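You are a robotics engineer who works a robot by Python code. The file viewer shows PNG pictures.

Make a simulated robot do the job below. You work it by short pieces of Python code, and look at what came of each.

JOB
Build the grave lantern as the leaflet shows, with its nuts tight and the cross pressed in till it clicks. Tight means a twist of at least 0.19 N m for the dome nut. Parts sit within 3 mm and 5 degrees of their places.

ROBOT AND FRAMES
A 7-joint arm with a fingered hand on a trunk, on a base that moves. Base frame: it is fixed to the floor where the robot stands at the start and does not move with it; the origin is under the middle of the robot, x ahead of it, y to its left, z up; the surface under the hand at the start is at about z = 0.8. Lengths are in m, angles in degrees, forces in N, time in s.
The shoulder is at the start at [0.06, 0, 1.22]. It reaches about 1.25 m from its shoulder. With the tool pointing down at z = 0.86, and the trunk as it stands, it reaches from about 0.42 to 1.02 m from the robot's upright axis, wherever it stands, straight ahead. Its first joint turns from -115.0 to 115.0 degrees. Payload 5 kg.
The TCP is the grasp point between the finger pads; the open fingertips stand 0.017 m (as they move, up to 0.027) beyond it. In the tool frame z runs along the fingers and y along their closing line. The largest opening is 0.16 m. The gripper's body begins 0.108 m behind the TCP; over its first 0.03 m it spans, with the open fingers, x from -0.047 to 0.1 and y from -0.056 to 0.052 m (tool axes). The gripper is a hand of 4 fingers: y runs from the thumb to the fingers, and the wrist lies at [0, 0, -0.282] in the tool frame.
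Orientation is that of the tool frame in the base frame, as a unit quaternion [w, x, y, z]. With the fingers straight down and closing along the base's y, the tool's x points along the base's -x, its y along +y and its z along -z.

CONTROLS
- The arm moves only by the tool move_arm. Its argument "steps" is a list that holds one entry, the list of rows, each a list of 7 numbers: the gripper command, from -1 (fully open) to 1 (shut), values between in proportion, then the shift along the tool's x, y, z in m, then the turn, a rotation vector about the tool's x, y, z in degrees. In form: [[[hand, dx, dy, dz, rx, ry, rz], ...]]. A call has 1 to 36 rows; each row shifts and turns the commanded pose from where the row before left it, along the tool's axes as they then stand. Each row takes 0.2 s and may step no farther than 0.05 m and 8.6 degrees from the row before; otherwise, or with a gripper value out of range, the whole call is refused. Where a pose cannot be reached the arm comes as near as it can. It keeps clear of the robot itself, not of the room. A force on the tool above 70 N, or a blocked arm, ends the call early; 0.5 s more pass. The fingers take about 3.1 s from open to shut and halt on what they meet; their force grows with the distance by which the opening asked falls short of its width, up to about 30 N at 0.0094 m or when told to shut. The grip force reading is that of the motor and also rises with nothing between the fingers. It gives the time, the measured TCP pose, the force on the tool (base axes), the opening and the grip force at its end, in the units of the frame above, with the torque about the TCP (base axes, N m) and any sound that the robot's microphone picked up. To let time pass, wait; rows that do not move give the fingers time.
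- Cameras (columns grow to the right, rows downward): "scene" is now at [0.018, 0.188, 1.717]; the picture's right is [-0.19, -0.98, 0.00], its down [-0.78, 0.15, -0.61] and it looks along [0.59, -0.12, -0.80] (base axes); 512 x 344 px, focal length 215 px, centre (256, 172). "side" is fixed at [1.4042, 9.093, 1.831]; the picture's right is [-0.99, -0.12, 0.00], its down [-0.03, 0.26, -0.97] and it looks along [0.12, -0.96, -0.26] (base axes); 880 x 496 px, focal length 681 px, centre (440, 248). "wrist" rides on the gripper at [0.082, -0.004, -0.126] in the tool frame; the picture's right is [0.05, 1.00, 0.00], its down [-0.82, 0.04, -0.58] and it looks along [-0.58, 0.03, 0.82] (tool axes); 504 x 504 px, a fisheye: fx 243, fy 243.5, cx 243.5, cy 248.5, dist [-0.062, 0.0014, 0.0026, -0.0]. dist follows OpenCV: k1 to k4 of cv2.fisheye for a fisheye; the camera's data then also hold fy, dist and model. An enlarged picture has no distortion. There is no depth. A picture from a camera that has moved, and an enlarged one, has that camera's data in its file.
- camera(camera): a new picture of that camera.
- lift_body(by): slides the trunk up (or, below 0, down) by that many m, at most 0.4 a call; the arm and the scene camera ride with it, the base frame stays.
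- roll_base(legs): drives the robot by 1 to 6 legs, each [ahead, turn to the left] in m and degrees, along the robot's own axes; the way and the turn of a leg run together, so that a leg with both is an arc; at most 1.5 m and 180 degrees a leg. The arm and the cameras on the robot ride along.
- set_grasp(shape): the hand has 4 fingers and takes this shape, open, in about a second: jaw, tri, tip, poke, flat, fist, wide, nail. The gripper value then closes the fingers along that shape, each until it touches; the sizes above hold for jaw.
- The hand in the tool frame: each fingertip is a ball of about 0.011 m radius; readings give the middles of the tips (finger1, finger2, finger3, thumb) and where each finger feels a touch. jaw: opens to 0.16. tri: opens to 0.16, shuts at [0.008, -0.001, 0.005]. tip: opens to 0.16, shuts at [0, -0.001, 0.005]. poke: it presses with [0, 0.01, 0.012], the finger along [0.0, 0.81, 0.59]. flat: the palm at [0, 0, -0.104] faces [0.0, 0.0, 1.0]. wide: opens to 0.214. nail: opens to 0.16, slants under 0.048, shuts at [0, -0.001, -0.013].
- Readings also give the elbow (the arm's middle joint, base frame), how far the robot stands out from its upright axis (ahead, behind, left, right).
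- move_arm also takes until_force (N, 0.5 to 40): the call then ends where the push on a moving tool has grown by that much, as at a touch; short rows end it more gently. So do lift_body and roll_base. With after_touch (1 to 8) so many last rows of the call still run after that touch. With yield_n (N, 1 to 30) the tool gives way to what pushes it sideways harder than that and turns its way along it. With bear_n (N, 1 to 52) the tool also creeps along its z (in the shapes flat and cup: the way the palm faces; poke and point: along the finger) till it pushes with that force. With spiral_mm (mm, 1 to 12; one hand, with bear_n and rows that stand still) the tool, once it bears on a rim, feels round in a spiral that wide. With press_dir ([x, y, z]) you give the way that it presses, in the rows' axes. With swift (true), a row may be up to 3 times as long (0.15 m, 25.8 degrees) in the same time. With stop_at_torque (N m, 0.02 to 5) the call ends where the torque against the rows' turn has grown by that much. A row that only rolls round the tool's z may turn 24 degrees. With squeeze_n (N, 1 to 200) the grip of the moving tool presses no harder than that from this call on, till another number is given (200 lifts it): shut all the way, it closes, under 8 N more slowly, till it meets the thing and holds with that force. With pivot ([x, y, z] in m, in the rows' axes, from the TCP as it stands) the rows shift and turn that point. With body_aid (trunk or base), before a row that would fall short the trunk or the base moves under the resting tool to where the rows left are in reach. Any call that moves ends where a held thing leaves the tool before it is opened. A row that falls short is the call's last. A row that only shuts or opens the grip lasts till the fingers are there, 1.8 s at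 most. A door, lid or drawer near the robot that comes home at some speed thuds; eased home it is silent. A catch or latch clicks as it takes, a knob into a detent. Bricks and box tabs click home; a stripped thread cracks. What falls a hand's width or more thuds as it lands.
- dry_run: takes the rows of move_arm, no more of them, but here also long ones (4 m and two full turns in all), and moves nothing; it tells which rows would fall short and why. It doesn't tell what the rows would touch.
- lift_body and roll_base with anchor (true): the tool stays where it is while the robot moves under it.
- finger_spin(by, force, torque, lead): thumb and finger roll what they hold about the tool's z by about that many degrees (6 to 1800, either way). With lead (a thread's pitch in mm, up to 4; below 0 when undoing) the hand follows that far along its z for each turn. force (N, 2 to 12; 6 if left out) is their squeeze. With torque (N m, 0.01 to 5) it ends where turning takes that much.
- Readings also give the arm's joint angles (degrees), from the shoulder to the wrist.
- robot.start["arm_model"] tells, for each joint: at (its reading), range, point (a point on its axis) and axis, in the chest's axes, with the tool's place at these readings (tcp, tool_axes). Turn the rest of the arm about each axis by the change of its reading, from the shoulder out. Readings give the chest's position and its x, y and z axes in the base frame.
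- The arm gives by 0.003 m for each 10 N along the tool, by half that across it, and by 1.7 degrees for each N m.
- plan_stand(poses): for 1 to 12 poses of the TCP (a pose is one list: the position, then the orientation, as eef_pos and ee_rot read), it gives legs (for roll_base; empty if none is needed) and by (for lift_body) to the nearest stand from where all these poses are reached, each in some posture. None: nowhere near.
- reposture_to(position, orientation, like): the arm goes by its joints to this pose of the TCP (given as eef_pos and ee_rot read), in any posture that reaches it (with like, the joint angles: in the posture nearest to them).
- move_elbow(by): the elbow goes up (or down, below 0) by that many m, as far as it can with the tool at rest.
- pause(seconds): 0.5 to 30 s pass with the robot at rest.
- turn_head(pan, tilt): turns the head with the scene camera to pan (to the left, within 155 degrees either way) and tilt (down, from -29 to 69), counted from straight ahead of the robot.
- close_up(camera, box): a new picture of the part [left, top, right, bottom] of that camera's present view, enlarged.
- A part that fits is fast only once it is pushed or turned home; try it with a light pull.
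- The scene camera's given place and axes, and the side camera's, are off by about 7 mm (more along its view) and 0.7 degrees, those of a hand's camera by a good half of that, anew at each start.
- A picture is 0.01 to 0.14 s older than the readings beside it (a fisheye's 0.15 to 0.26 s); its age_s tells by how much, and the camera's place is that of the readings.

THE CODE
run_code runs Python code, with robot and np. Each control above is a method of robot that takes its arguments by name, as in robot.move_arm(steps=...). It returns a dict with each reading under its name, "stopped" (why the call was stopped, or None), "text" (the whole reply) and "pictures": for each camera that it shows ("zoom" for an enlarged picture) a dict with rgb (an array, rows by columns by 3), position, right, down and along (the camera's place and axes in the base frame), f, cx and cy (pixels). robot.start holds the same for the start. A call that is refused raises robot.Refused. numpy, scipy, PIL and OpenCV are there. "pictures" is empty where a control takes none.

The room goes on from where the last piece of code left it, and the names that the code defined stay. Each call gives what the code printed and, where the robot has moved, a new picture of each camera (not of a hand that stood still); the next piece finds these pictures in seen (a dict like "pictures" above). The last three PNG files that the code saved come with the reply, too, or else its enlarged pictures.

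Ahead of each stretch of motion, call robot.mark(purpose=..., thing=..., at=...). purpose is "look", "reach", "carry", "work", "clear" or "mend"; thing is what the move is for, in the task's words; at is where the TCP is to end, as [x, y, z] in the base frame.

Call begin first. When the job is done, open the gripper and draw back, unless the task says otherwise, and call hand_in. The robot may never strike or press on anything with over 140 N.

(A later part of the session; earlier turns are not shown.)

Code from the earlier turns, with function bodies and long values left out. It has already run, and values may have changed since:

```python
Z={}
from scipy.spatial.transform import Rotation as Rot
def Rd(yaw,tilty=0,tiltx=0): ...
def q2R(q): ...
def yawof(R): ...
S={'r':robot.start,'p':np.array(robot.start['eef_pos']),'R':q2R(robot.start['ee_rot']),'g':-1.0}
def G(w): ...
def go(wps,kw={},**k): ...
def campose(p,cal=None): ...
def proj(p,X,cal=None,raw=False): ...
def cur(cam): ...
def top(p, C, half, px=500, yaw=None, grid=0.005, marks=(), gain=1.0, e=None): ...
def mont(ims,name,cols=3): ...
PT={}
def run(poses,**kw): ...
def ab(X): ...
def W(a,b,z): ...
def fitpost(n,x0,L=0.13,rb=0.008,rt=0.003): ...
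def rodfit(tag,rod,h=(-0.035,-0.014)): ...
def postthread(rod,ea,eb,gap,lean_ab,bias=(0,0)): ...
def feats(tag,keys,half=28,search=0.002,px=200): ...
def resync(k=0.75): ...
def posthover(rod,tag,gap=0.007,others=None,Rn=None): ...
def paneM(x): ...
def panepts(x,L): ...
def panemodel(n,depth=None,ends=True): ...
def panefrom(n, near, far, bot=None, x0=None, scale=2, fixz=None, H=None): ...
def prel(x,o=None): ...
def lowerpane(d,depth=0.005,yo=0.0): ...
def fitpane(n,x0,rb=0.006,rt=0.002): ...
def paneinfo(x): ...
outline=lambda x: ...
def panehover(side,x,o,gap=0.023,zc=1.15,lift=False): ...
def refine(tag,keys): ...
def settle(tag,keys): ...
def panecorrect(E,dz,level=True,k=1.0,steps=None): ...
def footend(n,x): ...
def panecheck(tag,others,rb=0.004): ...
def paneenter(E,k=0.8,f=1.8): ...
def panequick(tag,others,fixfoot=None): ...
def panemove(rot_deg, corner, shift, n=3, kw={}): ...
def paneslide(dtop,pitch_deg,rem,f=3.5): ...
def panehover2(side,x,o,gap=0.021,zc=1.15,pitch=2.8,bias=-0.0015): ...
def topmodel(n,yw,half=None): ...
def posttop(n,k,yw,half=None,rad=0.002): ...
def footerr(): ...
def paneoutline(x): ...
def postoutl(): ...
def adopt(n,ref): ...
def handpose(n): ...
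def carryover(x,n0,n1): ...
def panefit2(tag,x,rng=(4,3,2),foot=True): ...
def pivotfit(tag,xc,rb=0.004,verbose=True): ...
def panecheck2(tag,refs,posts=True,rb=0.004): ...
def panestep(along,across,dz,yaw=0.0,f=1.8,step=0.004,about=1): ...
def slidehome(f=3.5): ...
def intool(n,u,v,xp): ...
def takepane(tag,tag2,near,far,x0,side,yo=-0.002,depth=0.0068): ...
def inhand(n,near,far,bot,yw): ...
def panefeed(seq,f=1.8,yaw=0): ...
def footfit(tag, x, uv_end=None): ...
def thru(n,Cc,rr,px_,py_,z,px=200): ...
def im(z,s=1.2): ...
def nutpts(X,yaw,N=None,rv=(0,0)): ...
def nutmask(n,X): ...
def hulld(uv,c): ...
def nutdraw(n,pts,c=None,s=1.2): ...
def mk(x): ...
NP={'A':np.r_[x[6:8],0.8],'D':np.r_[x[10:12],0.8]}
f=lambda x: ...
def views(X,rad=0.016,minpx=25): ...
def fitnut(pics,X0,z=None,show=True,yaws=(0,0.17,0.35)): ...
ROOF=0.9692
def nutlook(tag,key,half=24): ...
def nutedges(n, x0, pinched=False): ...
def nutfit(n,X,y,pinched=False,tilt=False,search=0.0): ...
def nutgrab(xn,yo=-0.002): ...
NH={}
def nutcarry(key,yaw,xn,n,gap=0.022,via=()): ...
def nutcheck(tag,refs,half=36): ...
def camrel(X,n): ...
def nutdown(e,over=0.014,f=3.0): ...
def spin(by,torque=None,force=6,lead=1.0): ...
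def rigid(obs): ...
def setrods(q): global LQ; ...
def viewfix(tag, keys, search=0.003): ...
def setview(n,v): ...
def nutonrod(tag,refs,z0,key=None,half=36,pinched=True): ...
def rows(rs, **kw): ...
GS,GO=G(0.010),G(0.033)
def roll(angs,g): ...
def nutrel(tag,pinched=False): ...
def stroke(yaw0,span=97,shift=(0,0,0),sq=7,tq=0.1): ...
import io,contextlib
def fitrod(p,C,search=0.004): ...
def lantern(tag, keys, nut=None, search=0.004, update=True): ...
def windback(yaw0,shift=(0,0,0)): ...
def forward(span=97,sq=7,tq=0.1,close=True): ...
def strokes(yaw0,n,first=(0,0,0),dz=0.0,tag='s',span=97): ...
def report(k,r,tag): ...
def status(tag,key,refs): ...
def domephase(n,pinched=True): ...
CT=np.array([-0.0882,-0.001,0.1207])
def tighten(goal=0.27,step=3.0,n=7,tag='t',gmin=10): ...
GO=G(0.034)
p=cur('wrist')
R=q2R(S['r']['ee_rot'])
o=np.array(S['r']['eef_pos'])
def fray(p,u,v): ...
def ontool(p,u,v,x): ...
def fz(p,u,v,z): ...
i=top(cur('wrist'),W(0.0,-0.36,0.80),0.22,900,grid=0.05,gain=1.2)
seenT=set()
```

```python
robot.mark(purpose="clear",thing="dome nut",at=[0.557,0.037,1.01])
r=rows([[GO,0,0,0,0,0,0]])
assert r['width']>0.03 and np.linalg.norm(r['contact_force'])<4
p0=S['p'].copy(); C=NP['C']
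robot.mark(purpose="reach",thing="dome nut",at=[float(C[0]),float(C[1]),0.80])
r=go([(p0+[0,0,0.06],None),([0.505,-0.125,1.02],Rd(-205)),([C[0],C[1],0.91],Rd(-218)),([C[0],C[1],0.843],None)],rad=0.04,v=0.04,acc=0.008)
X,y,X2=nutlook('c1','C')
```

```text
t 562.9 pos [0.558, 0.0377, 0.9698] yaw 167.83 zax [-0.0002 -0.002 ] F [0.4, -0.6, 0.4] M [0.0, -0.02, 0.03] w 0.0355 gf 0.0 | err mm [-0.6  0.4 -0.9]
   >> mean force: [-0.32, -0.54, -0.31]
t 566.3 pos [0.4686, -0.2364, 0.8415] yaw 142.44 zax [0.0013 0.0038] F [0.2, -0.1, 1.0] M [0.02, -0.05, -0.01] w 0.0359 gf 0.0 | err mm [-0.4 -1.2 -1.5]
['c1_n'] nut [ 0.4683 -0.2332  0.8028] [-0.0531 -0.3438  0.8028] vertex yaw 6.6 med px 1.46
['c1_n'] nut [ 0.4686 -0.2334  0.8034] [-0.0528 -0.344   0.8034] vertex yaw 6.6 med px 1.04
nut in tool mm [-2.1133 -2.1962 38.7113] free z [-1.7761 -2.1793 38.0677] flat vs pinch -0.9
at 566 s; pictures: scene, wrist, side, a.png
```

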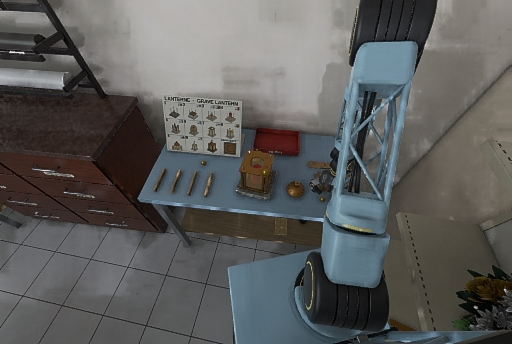

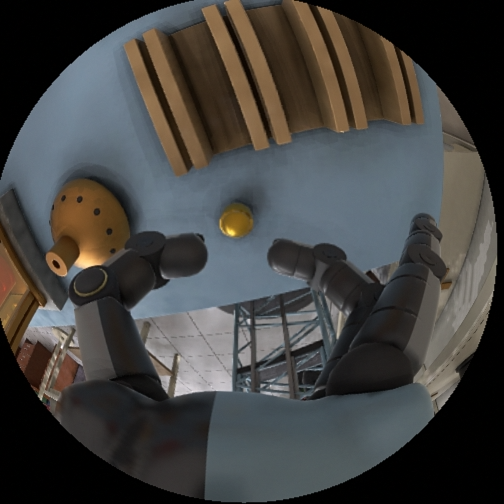

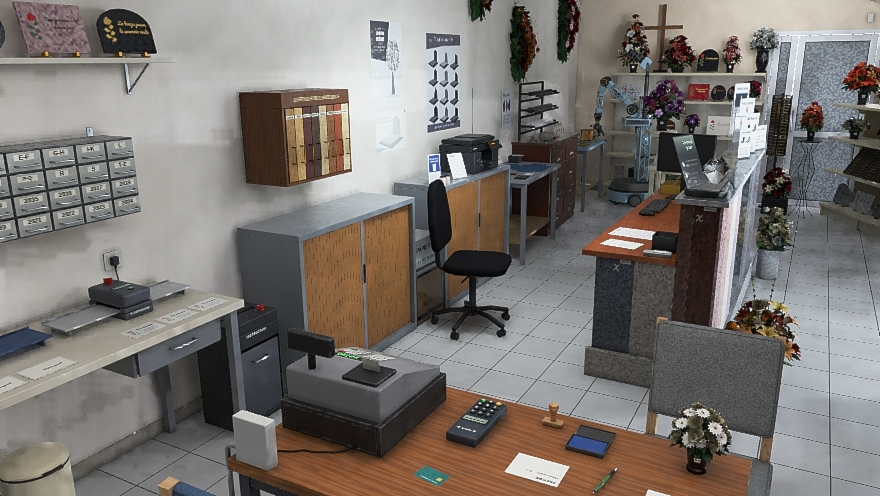

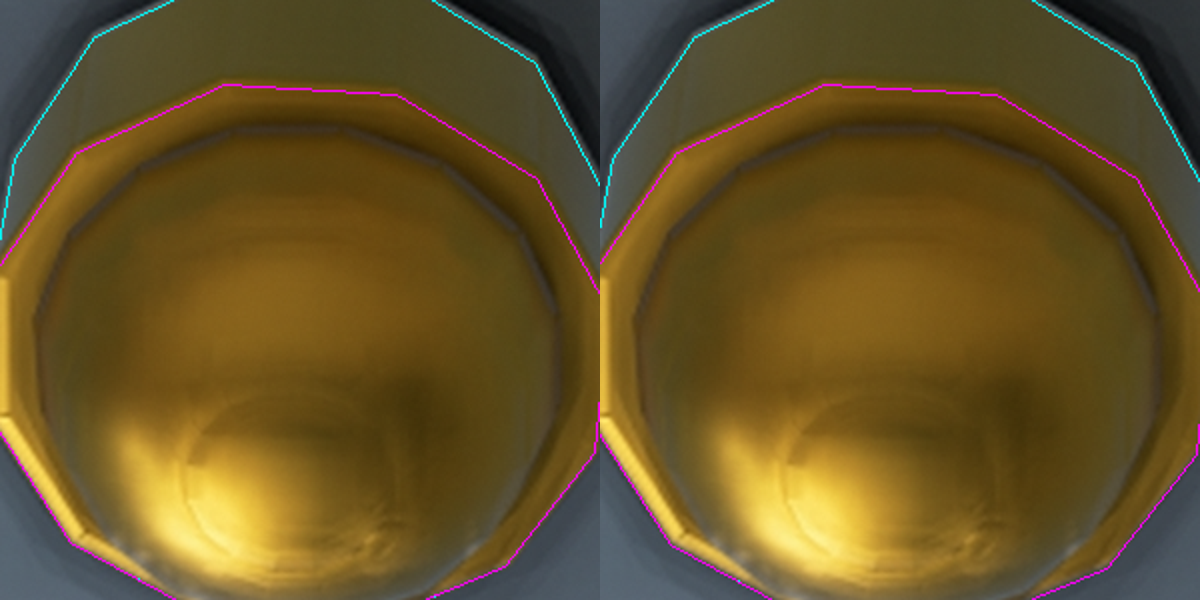

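```python
with contextlib.redirect_stdout(io.StringIO()): xn,i=nutfit('c1_n',X2,y)
e=camrel(xn[:3],'c1_n')-CT; print(xn,e*1000)
def nailgrab(xn,n,over=0.003):
    R=q2R(Z[n]['rd']['ee_rot']); e=camrel(xn[:3],n)-CT; dyaw=(np.degrees(xn[3])+15-yawof(R)+15)%30-15
    d=R.apply(e); p0=S['p'].copy(); dz=-d[2]; R0_=S['R']
    ds=list(np.arange(0.005,dz-0.005,0.005))+list(dz+np.arange(-0.004,over+1e-6,0.0014))
    return run([(p0+np.r_[d[:2],0]*min(1,(i+1)/3)+[0,0,-h],Rot.from_euler('z',dyaw*min(1,(i+1)/3),degrees=True)*R0_,S['g']) for i,h in enumerate(ds)],until_force=2.5)
r=nailgrab(xn,'c1_n')
x,e=report(0,r,'c2')
```

```text
[ 0.4691 -0.234   0.8045  0.1223  0.      0.    ] [-0.0484 -1.1395 43.1618]
t 569.3 pos [0.47, -0.2328, 0.7986] yaw 141.83 zax [0.0013 0.0038] F [0.0, -0.1, 1.3] M [-0.03, 0.0, -0.02] w 0.0344 gf 0.2 | err mm [0.3 1.3 0. ]
   >> touch: [-, [0.0007, 0.0209, -0.0009], -, -]
   >> stopped in row 12: the force on the tool changed by as much as was asked; the commanded pose now lies on the row's line, as far along as the tool got
0 t 569.3 yaw 141.8 F [0.0, -0.1, 1.3] Mz -0.02 w 0.0344 gf 0.2 nut [0.3 1.8 0.6] vertex 6.8 stopped in row 12: the force on the tool changed by as much as was ask | [None, [0.0007, 0.0209, -0.0009], None, None]
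at 569 s; pictures: scene, wrist, side, a.png
```

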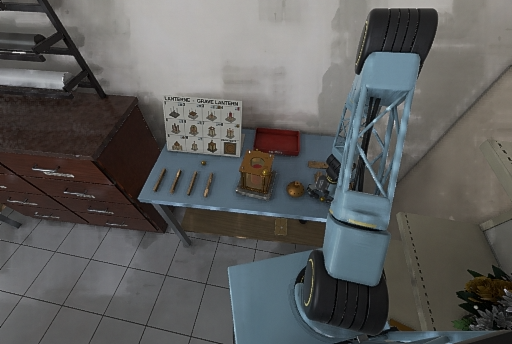

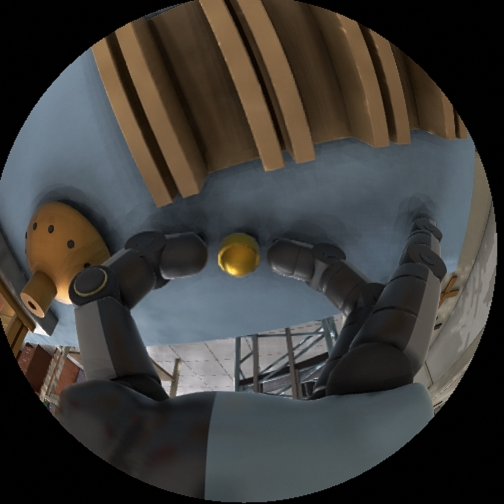

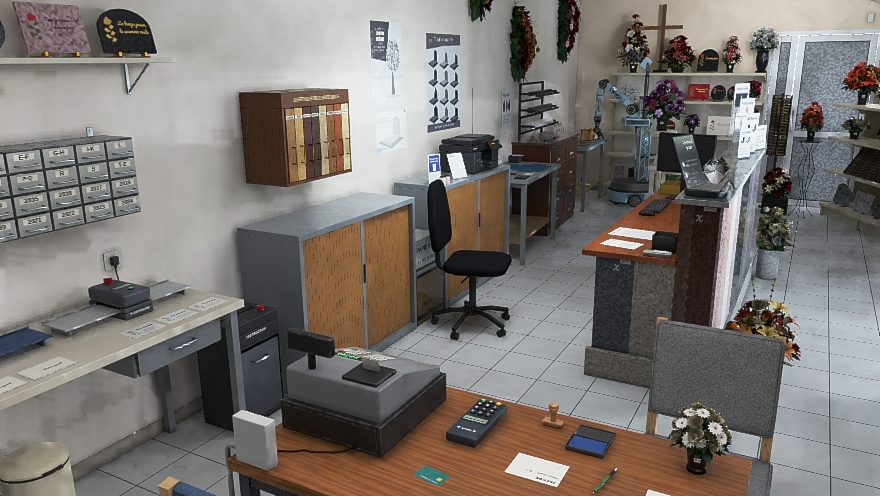

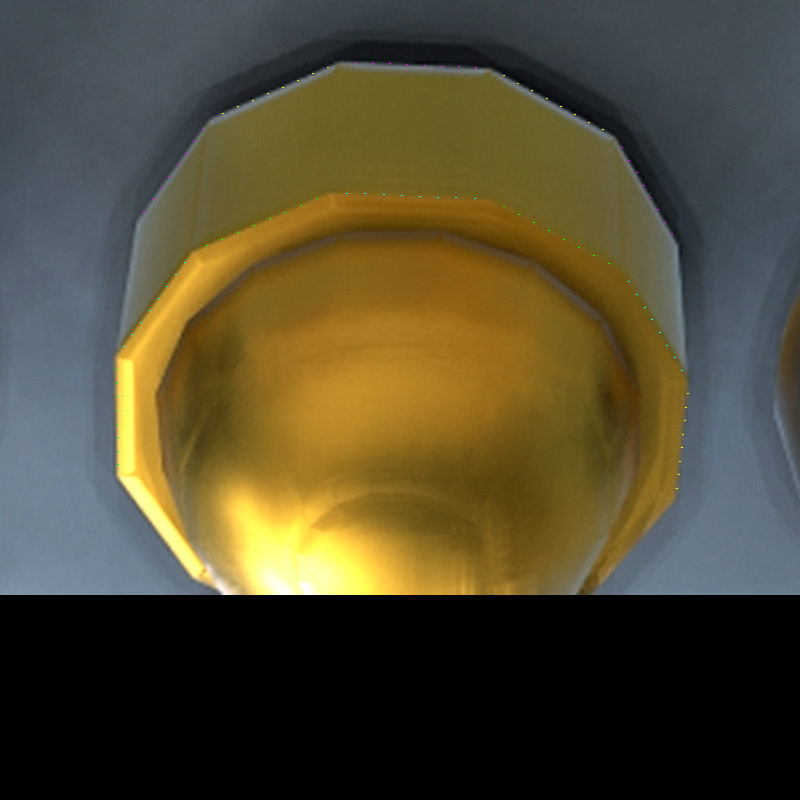

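```python
r=rows([[GS,0,0,0,0,0,0]]*2,squeeze_n=9)
if r['gripper_force']<5: r=rows([[GS,0,0,0,0,0,0]]*2)
print(r['fingertips'])
if r['gripper_force']>=5 and not r['stopped']:
    robot.mark(purpose="carry",thing="dome nut",at=[0.647,-0.009,0.974])
    r=rows([[GS,0,0,-d,0,0,0] for d in(0.004,0.008,0.008,0.008,0.008,0.004)])
x,e=report(0,r,'c3'); print(r['fingertips'])
x,i=nutfit('c3x0_n',x[:3],x[3],pinched=True,tilt=True); i.save('a.png')
```

```text
t 570.8 pos [0.4704, -0.2345, 0.8004] yaw 141.83 zax [-0.0096 -0.0094] F [-1.4, -1.8, 4.3] M [-0.49, 0.43, -0.04] w 0.0199 gf 8.7 | err mm [ 0.7 -0.4  1.8]
   >> mean force: [-0.65, -0.99, 2.27]
   >> touch: [[0.0299, 0.1156, 0.001], [0.0009, 0.0114, -0.0133], [-0.03, 0.1148, 0.0017], [-0.0008, -0.0121, -0.0139]]
[[0.0299, 0.1161, -0.0074], [-0.0009, 0.019, -0.0113], [-0.0296, 0.1161, -0.0068], [0.0002, -0.0231, -0.014]]
t 572.4 pos [0.4698, -0.2345, 0.839] yaw 141.57 zax [-0.0031  0.0032] F [0.0, -0.9, -0.5] M [0.0, 0.04, 0.01] w 0.0194 gf 9.0 | err mm [ 0.1 -0.4  0.4]
   >> touch: [-, [0.0012, 0.0115, -0.0119], -, [-0.0006, -0.0122, -0.0144]]
0 t 572.4 yaw 141.6 F [0.0, -0.9, -0.5] Mz 0.01 w 0.0194 gf 9.0 nut [0.9 0.3 0.2] vertex 9.4  | [None, [0.0012, 0.0115, -0.0119], None, [-0.0006, -0.0122, -0.0144]]
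[[0.0298, 0.1074, -0.0014], [-0.0009, 0.019, -0.0113], [-0.0295, 0.0949, 0.0048], [0.0002, -0.0231, -0.014]]
edgefit median px 0.33
nut [ 0.4707 -0.235   0.8462] in tool mm [ 1.0198 -0.1783 -7.1614] flat vs pinch 2.8 tilt [1.8381 1.1329]
at 572 s; pictures: scene, wrist, side, a.png
```

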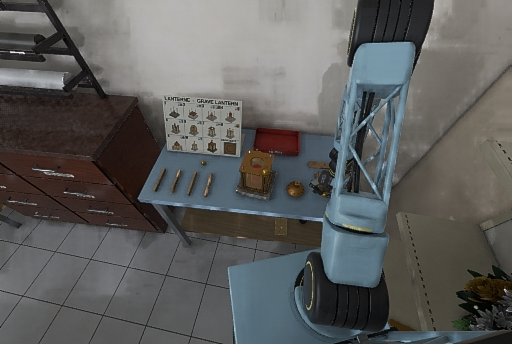

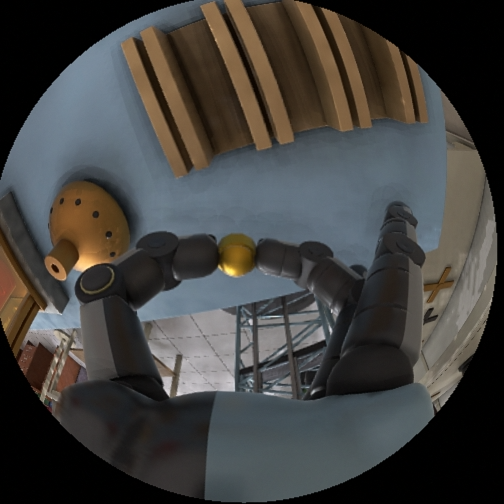

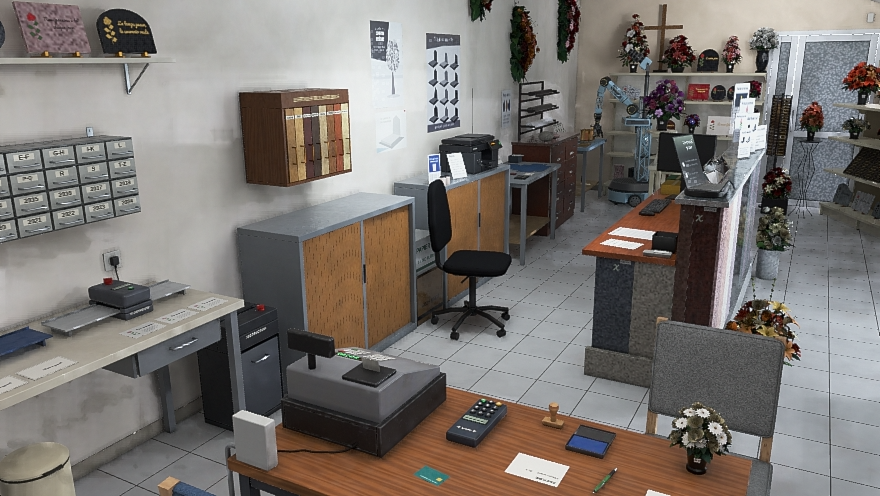

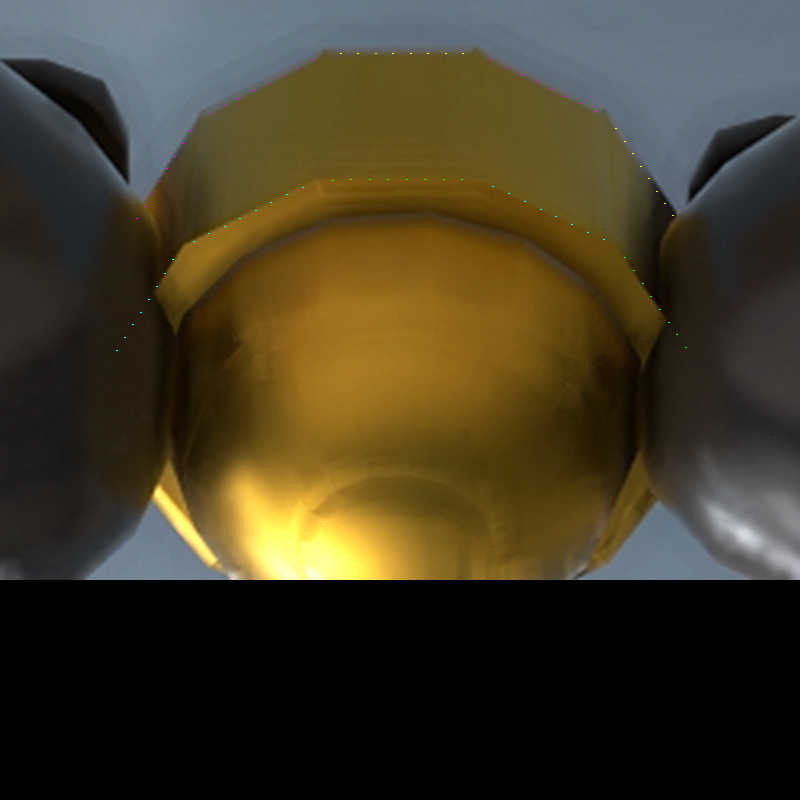

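```python
resync()
def nailcarry(key,yaw,via,gap=0.020,zt=1.035):
    Rn=Rd(yaw); rel=np.array([0.0005,0,-0.0055]); t=PT['rod'+key]+[0,0,gap]-Rn.apply(rel); NH['key']=key
    robot.mark(purpose="carry",thing="dome nut",at=[float(t[0]),float(t[1]),0.973])
    return go(list(via)+[(np.r_[t[:2],zt],Rn),(t,None)],rad=0.08,v=0.04,acc=0.007,w=8.3)
p0=S['p'].copy()
r=nailcarry('FR',-78,[(p0+[0,0,0.06],Rd(-212)),([0.53,-0.17,1.035],Rd(-155))])
x,e=report(0,r,'c4')
q=lantern('c4',['FR','FL','NL'])
print('nut minus rod mm',(x[:3]-PT['rodFR']-[0,0,q[3]])*1000)
```

```text
t 577.8 pos [0.6457, -0.0076, 0.9983] yaw -78.14 zax [-0.0041 -0.0018] F [-0.8, 1.0, -0.2] M [-0.03, -0.01, -0.02] w 0.0193 gf 9.1 | err mm [-1.6  1.6  2.2]
   >> touch: [-, [0.0011, 0.0109, -0.0116], -, [-0.0008, -0.0122, -0.0137]]
0 t 577.8 yaw -78.1 F [-0.8, 1.0, -0.2] Mz -0.02 w 0.0193 gf 9.1 nut [-1.3  0.5  3.2] vertex 0.2  | [None, [0.0011, 0.0109, -0.0116], None, [-0.0008, -0.0122, -0.0137]]
lantern from ['FR', 'FL', 'NL'] centre [0.6248 0.0611] yaw -25.86 dz 1.1 mm worst 1.0
nut minus rod mm [-0.5212 -5.3623 17.1183]
at 578 s; pictures: scene, wrist, side, a.png, b.png
```

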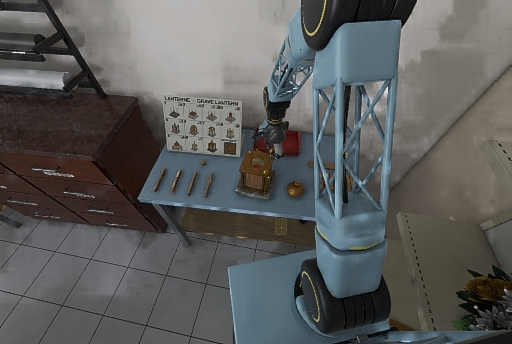

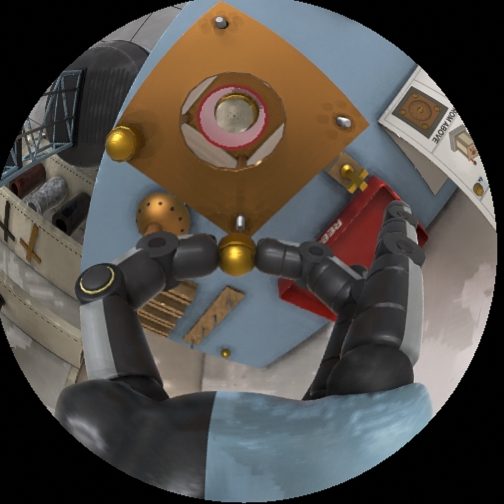

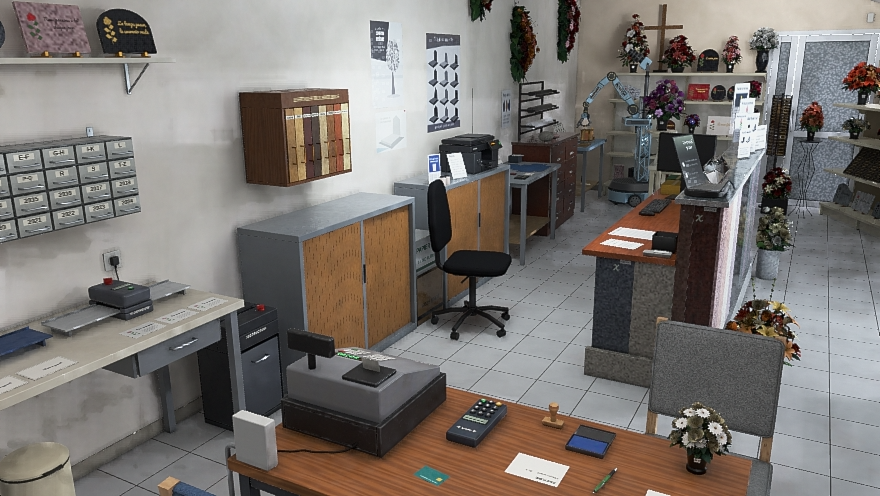

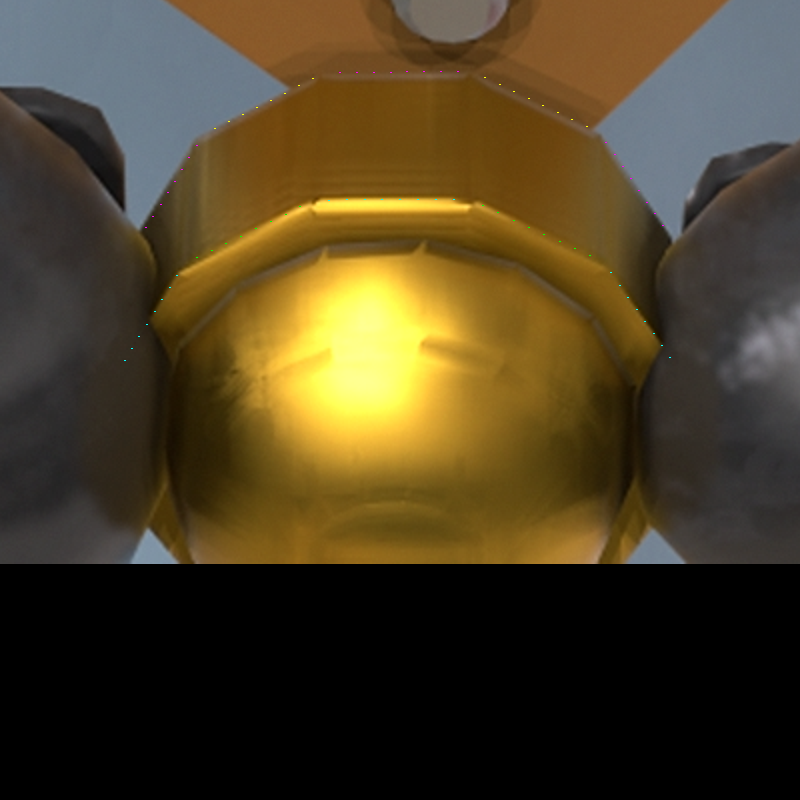

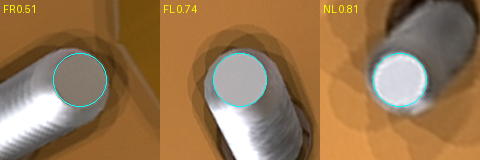

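```python
def toolview(n,z=0.1207,half=0.02,px=600,c=(-0.0882,-0.001)):
    R=q2R(Z[n]['rd']['ee_rot']); C=campose(Z[n])[0]+R.apply([c[0],c[1],z])
    return top(Z[n],C,half,px,grid=0.005,e=(R.apply([1,0,0]),R.apply([0,-1,0])),gain=1.2)
mont([toolview(n) for n in['c2x0_n','c3x0_n','c4x0_n','h0x0_n']],'a.png',2)
for n in['c3x0_n','c4x0_n']:
    R=q2R(Z[n]['rd']['ee_rot']); X=campose(Z[n])[0]+R.apply(CT+[0.0005,0.0003,0.0005])
    x1,i=nutfit(n,X,np.radians(yawof(R)-15+2.8),pinched=True); print(camrel(x1[:3],n)-CT)
    x1,i=nutfit(n,x1[:3],x1[3],pinched=True,tilt=True); print(camrel(x1[:3],n)-CT,R.inv().apply(np.r_[np.degrees(x1[4:]),0]))
    print(Z[n]['f'],Z[n]['rgb'].shape,R.inv().apply(Z[n]['along']),R.inv().apply(np.array(Z[n]['position'])-Z[n]['rd']['eef_pos']))
```

```text
edgefit median px 0.53
nut [ 0.4697 -0.2342  0.8435] in tool mm [-0.3364 -0.1849 -4.4577] flat vs pinch 2.7 tilt [0. 0.]
[0.0002 0.0002 0.001 ]
edgefit median px 0.32
nut [ 0.4707 -0.235   0.8462] in tool mm [ 1.0221 -0.1806 -7.1616] flat vs pinch 2.8 tilt [1.8389 1.1227]
[ 0.0015  0.0002 -0.0017] [ 0.7428 -2.0224 -0.0021]
1655.8 (504, 504, 3) [-0.5753  0.0299  0.8174] [ 0.0821 -0.0036 -0.1259]
edgefit median px 0.45
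nut [ 0.6475 -0.0109  1.0001] in tool mm [-3.5923  1.0455 -1.7538] flat vs pinch 3.4 tilt [0. 0.]
[-0.0012  0.0005  0.003 ]
edgefit median px 0.30
nut [ 0.647  -0.01    1.0027] in tool mm [-2.66    0.7549 -4.4112] flat vs pinch 2.7 tilt [-3.0602  0.8686]
[-0.0003  0.0003  0.0004] [ 1.4788 -2.8164  0.0109]
1655.8 (504, 504, 3) [-0.5778  0.0315  0.8155] [ 0.0803 -0.0028 -0.1252]
at 578 s; pictures: a.png
```

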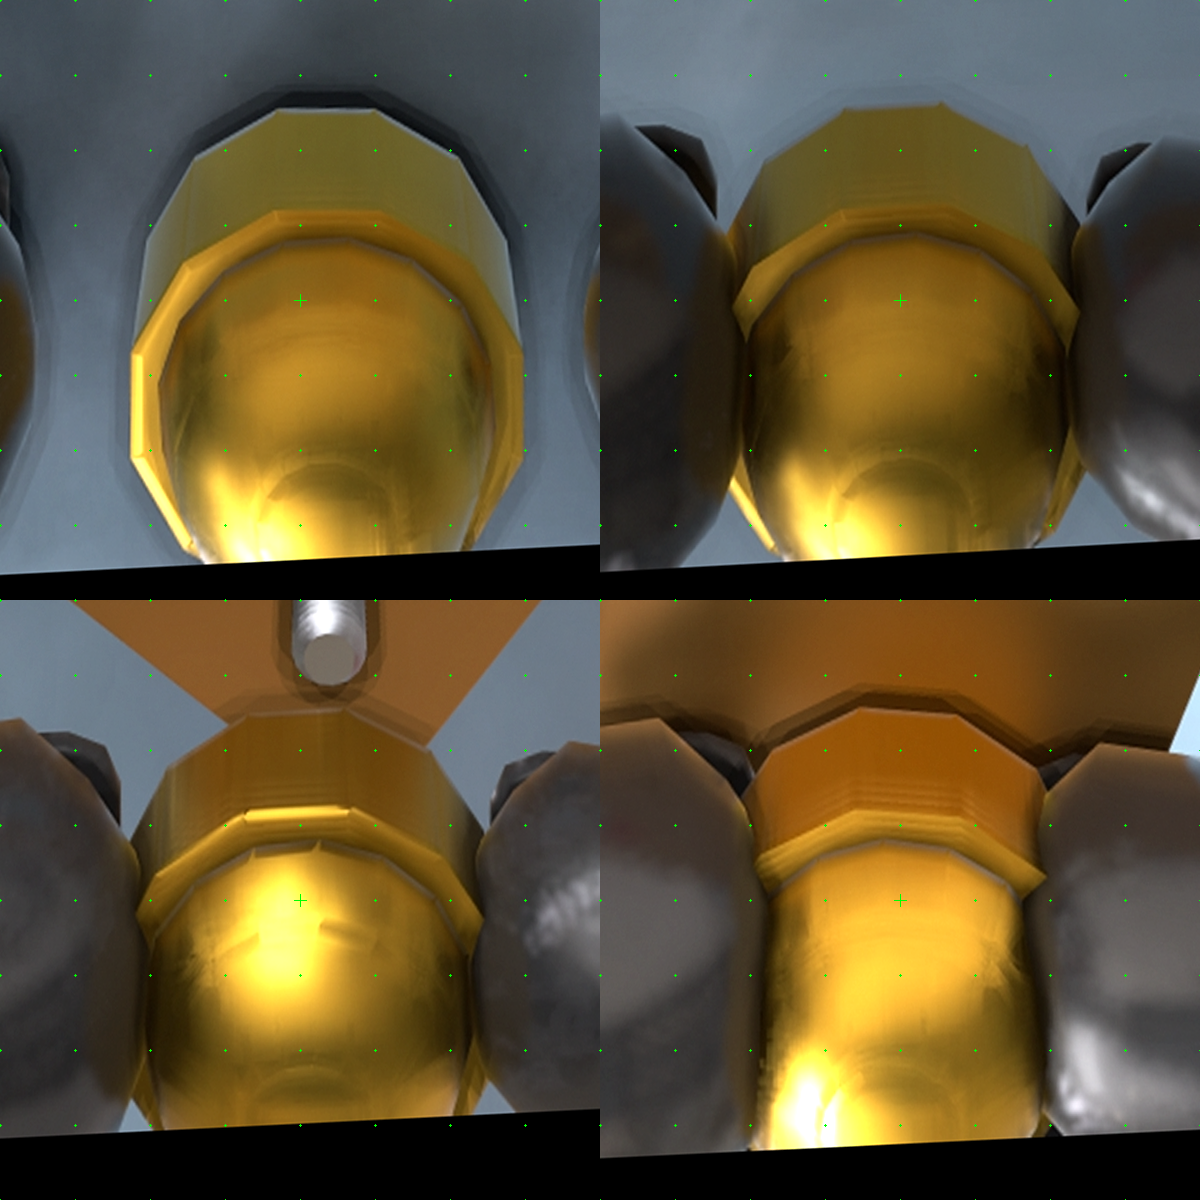

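```python
def held(n,off=(0.0004,0.0003,0.0004)): return campose(Z[n])[0]+q2R(Z[n]['rd']['ee_rot']).apply(CT+np.array(off))
e=held('c4x0_n')-PT['rodFR']-[0,0,q[3]]; print(e*1000)
p0=S['p'].copy()
r=run([(p0-np.r_[e[:2],0]*min(1,(i+1)/2)+[0,0,-h],S['R'],S['g']) for i,h in enumerate([0.004,0.008,0.011,e[2]-0.007])],until_force=3)
x,_=report(0,r,'c5'); q=lantern('c5',['FL','NL'])
e=held('c5x0_n')-PT['rodFR']-[0,0,q[3]]; print('nut minus rod',e*1000)
```

```text
[-1.11   -3.7079 19.9666]
t 578.9 pos [0.6477, -0.0047, 0.9833] yaw -77.66 zax [-0.0025 -0.0031] F [-0.4, 0.2, -0.6] M [-0.01, 0.0, -0.04] w 0.0189 gf 9.0 | err mm [-0.7  0.8  0.2]
   >> touch: [-, [0.0007, 0.0101, -0.0122], -, [-0.0006, -0.0128, -0.0138]]
0 t 578.9 yaw -77.7 F [-0.4, 0.2, -0.6] Mz -0.04 w 0.0189 gf 9.0 nut [-2.9  0.3  6.1] vertex 4.5  | [None, [0.0007, 0.0101, -0.0122], None, [-0.0006, -0.0128, -0.0138]]
lantern from ['FL', 'NL'] centre [0.6239 0.0598] yaw -25.84 dz -1.0 mm worst 0.7
nut minus rod [0.6413 0.4475 7.8705]
at 579 s; pictures: scene, wrist, side, a.png, b.png
```

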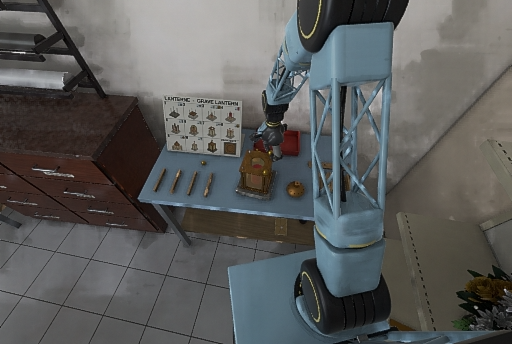

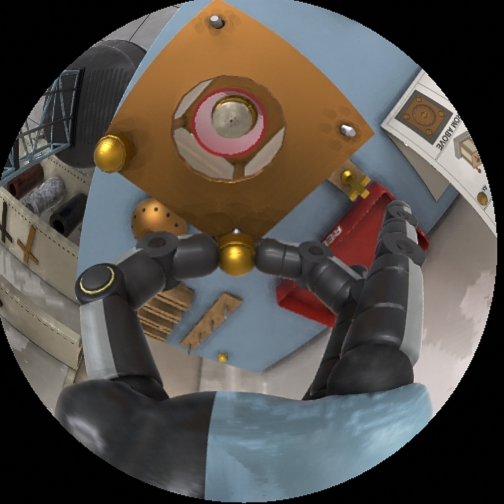

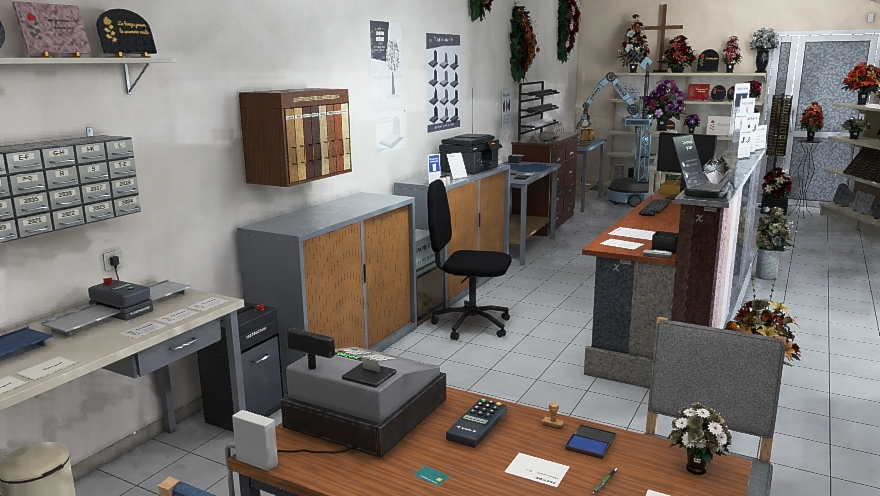

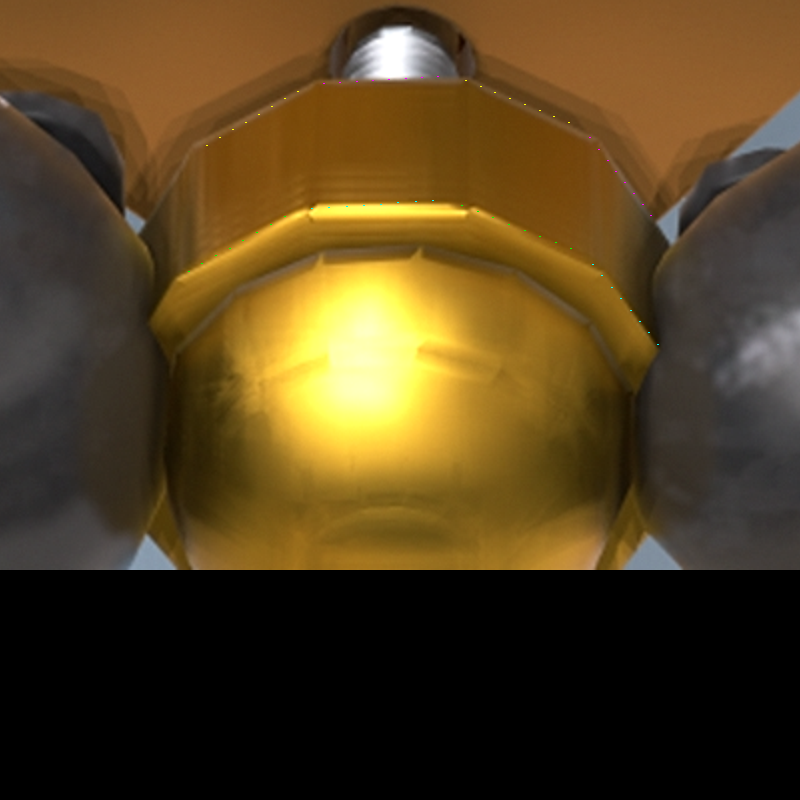

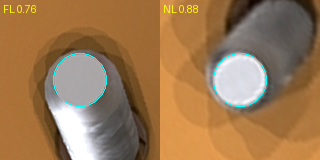

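```python
p0=S['p'].copy()
r=run([(p0-np.r_[e[:2],0]*min(1,(i+1)/2)+[0,0,-h],S['R'],S['g']) for i,h in enumerate([0.002,0.004,0.006,0.008,0.010,0.0115,0.013,0.0145,0.016])],until_force=3)
x,_=report(0,r,'c6'); q=lantern('c6',['FL','NL'])
e=held('c6x0_n')-PT['rodFR']-[0,0,q[3]]; print('nut minus rod',e*1000,'roof under camera',(campose(Z['c6x0_n'])[0][2]-ROOF-q[3])*1000)
mont([toolview(n) for n in['c5x0_n','c6x0_n']],'a.png',2)
```

```text
t 580.8 pos [0.6475, -0.0042, 0.9725] yaw -77.66 zax [-0.0025 -0.0031] F [0.1, 0.0, -2.3] M [0.02, -0.04, 0.01] w 0.019 gf 9.5 | err mm [-0.3  1.7  0. ]
   >> touch: [-, [0.0016, 0.0115, -0.0115], -, [-0.0016, -0.0118, -0.014]]
   >> stopped in row 7: the force on the tool changed by as much as was asked; the commanded pose now lies on the row's line, as far along as the tool got
0 t 580.8 yaw -77.7 F [0.1, 0.0, -2.3] Mz 0.01 w 0.019 gf 9.5 nut [-2.   0.4  4.9] vertex 1.1 stopped in row 7: the force on the tool changed by as much as was aske | [None, [0.0016, 0.0115, -0.0115], None, [-0.0016, -0.0118, -0.014]]
lantern from ['FL'] centre [0.6247 0.0603] yaw -25.81 dz 0.1 mm worst 0.3
nut minus rod [-0.8923  0.0113 -2.3793] roof under camera 130.89733393630272
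at 581 s; pictures: scene, wrist, side, b.png, a.png
```

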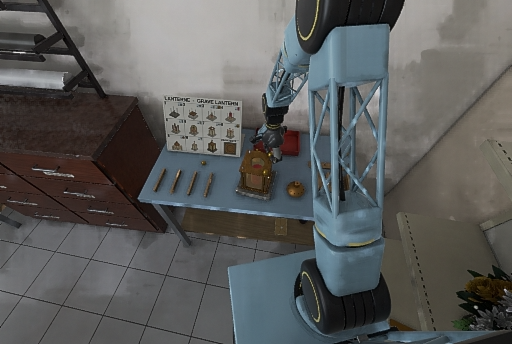

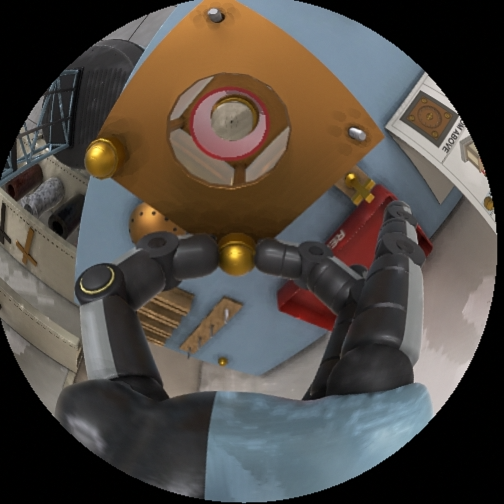

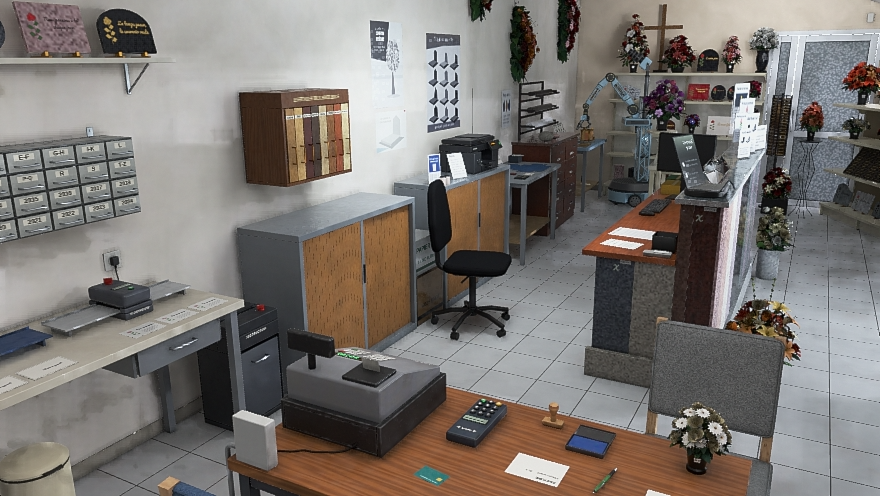

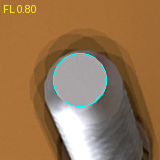

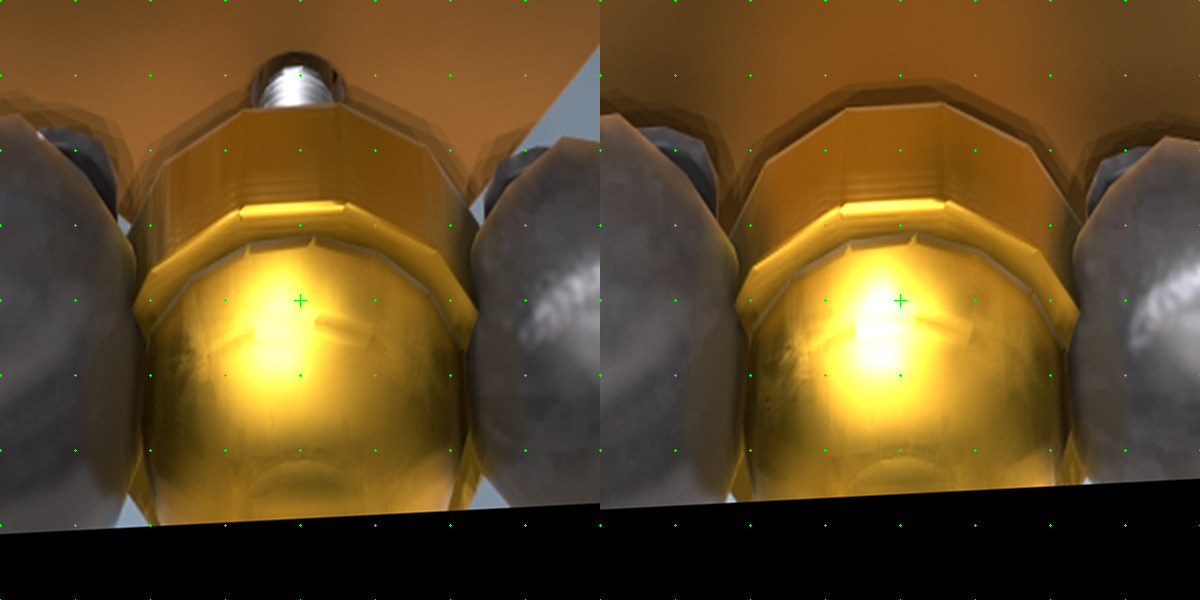

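```python
def prof(span,mx=22.0):
    n=int(np.ceil(abs(span)/mx))+1
    while True:
        w=np.r_[0.42,0.85,np.ones(max(n-4,0)),0.8,0.42] if n>=4 else np.ones(n)
        if abs(span)/w.sum()<=mx: return w*span/w.sum()
        n+=1
def forward(span=127,sq=7,tq=0.1,close=True):
    if close:
        r=rows([[GS,0,0,0,0,0,0]],squeeze_n=sq)
        if r['gripper_force']<4 and not r['stopped']: r=rows([[GS,0,0,0,0,0,0]]*2)
        if r['stopped'] or np.linalg.norm(r['contact_force'])>8: return r,False
    r=rows(roll(prof(span),GS),stop_at_torque=tq)
    return r,(not r['stopped'] and np.linalg.norm(r['contact_force'])<9 and r['moment'][2]<0.11)
print(prof(127))
robot.mark(purpose="work",thing="dome nut",at=[0.6475,-0.005,0.969])
r,ok=forward(127,close=False); print(ok,[l for l in r['text'].split('\n') if l.startswith('joint')])
x,_=report(0,r,'c7'); q=lantern('c7',['FL','NL'])
print('roof under camera',(campose(Z['c7x0_n'])[0][2]-ROOF-q[3])*1000)
mont([toolview(n) for n in['c6x0_n','c7x0_n']],'a.png',2)
```

```text
[ 8.2188 16.6333 19.5686 19.5686 19.5686 19.5686 15.6549  8.2188]
t 582.7 pos [0.647, -0.0051, 0.9733] yaw 154.71 zax [0.0028 0.0035] F [1.2, -3.2, -0.9] M [0.03, -0.01, 0.01] w 0.0184 gf 8.9 | err mm [-0.8  0.8  0.8]
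   >> touch: [-, [0.0003, 0.0106, -0.0127], -, [-0.0001, -0.0116, -0.0137]]
True ['joint angles: [-24.6, 36.2, -31.4, 115.3, 31.1, 36.8, 87.8]', "joints allow a turn about the tool's z of: [110.0, -340.0]"]
0 t 582.7 yaw 154.7 F [1.2, -3.2, -0.9] Mz 0.01 w 0.0184 gf 8.9 nut [0.8 1.3 0.4] vertex 26.1  | [None, [0.0003, 0.0106, -0.0127], None, [-0.0001, -0.0116, -0.0137]]
lantern from ['FL'] centre [0.6278 0.0585] yaw -26.17 dz -0.7 mm worst 1.0
roof under camera 130.4125964810543
at 583 s; pictures: scene, wrist, side, b.png, a.png
```

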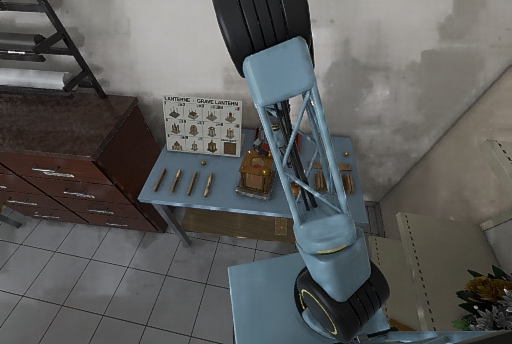

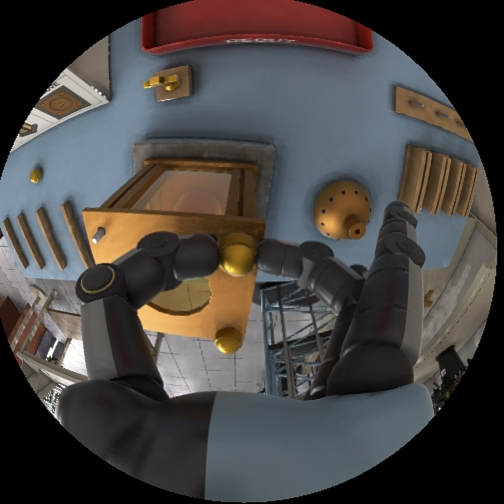

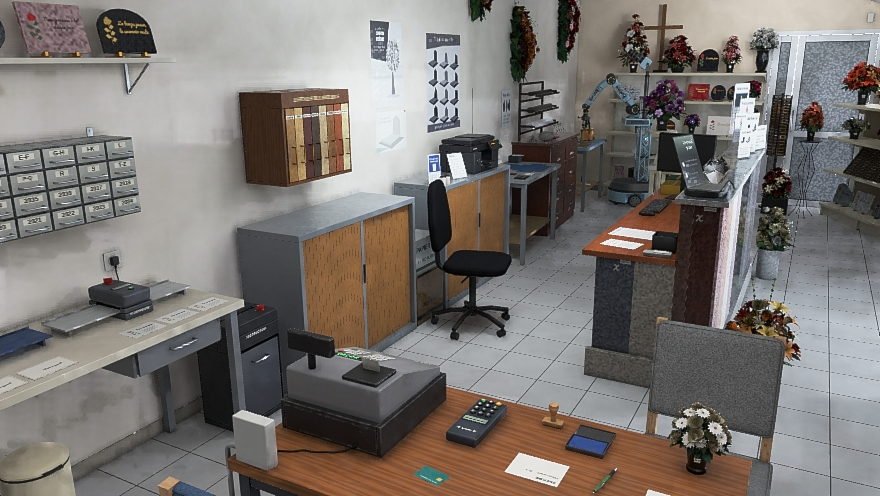

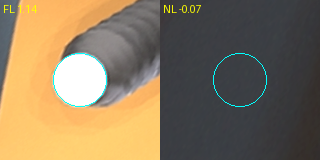

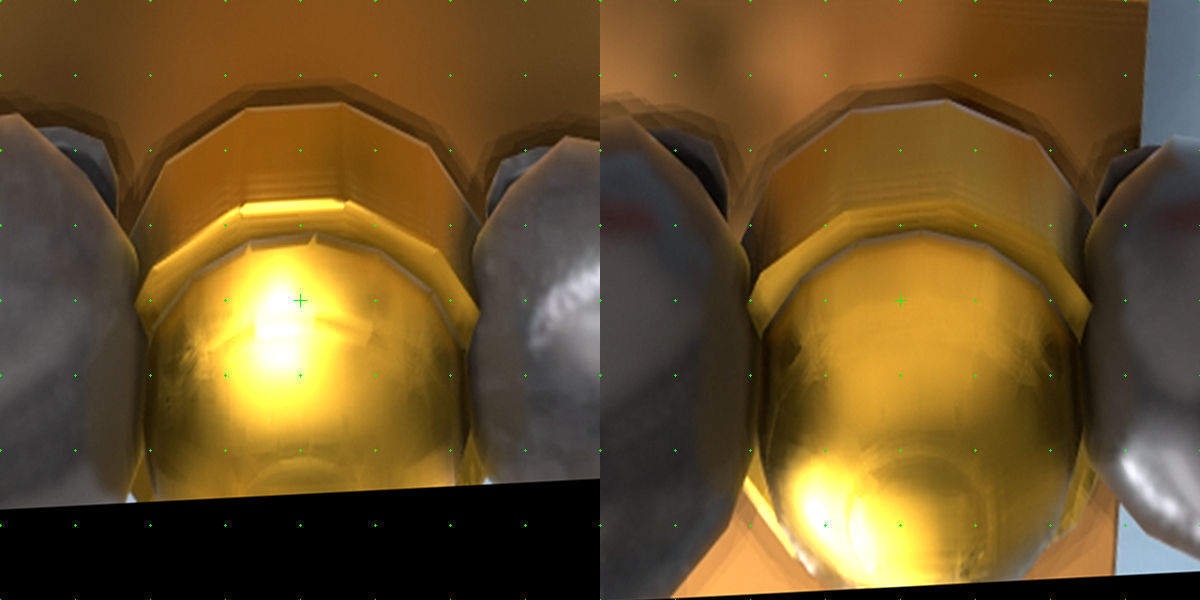

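```python
GO=G(0.027)
def startyaw(x,near): 
    return near+((np.degrees(x[3])+15-near+15)%30-15)
y0=startyaw(x,-78); print(y0)
r=windback(y0)
x,e,rr=status('c8','FR',['FL','NL'])
```

```text
-78.8922421303295
t 585.9 pos [0.6466, -0.005, 0.9726] yaw -78.55 zax [ 0.0031 -0.0025] F [-0.2, -0.2, 0.4] M [-0.06, 0.0, -0.01] w 0.0269 gf 0.2 | err mm [-1.2  0.9  0.1]
0 t 585.9 yaw -78.6 F [-0.2, -0.2, 0.4] Mz -0.01 w 0.0269 gf 0.2 nut [1.2 0.8 2. ] vertex 26.0  | [None, None, None, None]
lantern from ['FL', 'NL'] centre [0.6243 0.0608] yaw -26.01 dz -0.1 mm worst 1.1
   nut base over roof 7.67 mm
   roof under camera mm 130.1 tilt [ 0.0031 -0.0025]
at 586 s; pictures: scene, wrist, side, a.png, b.png
```

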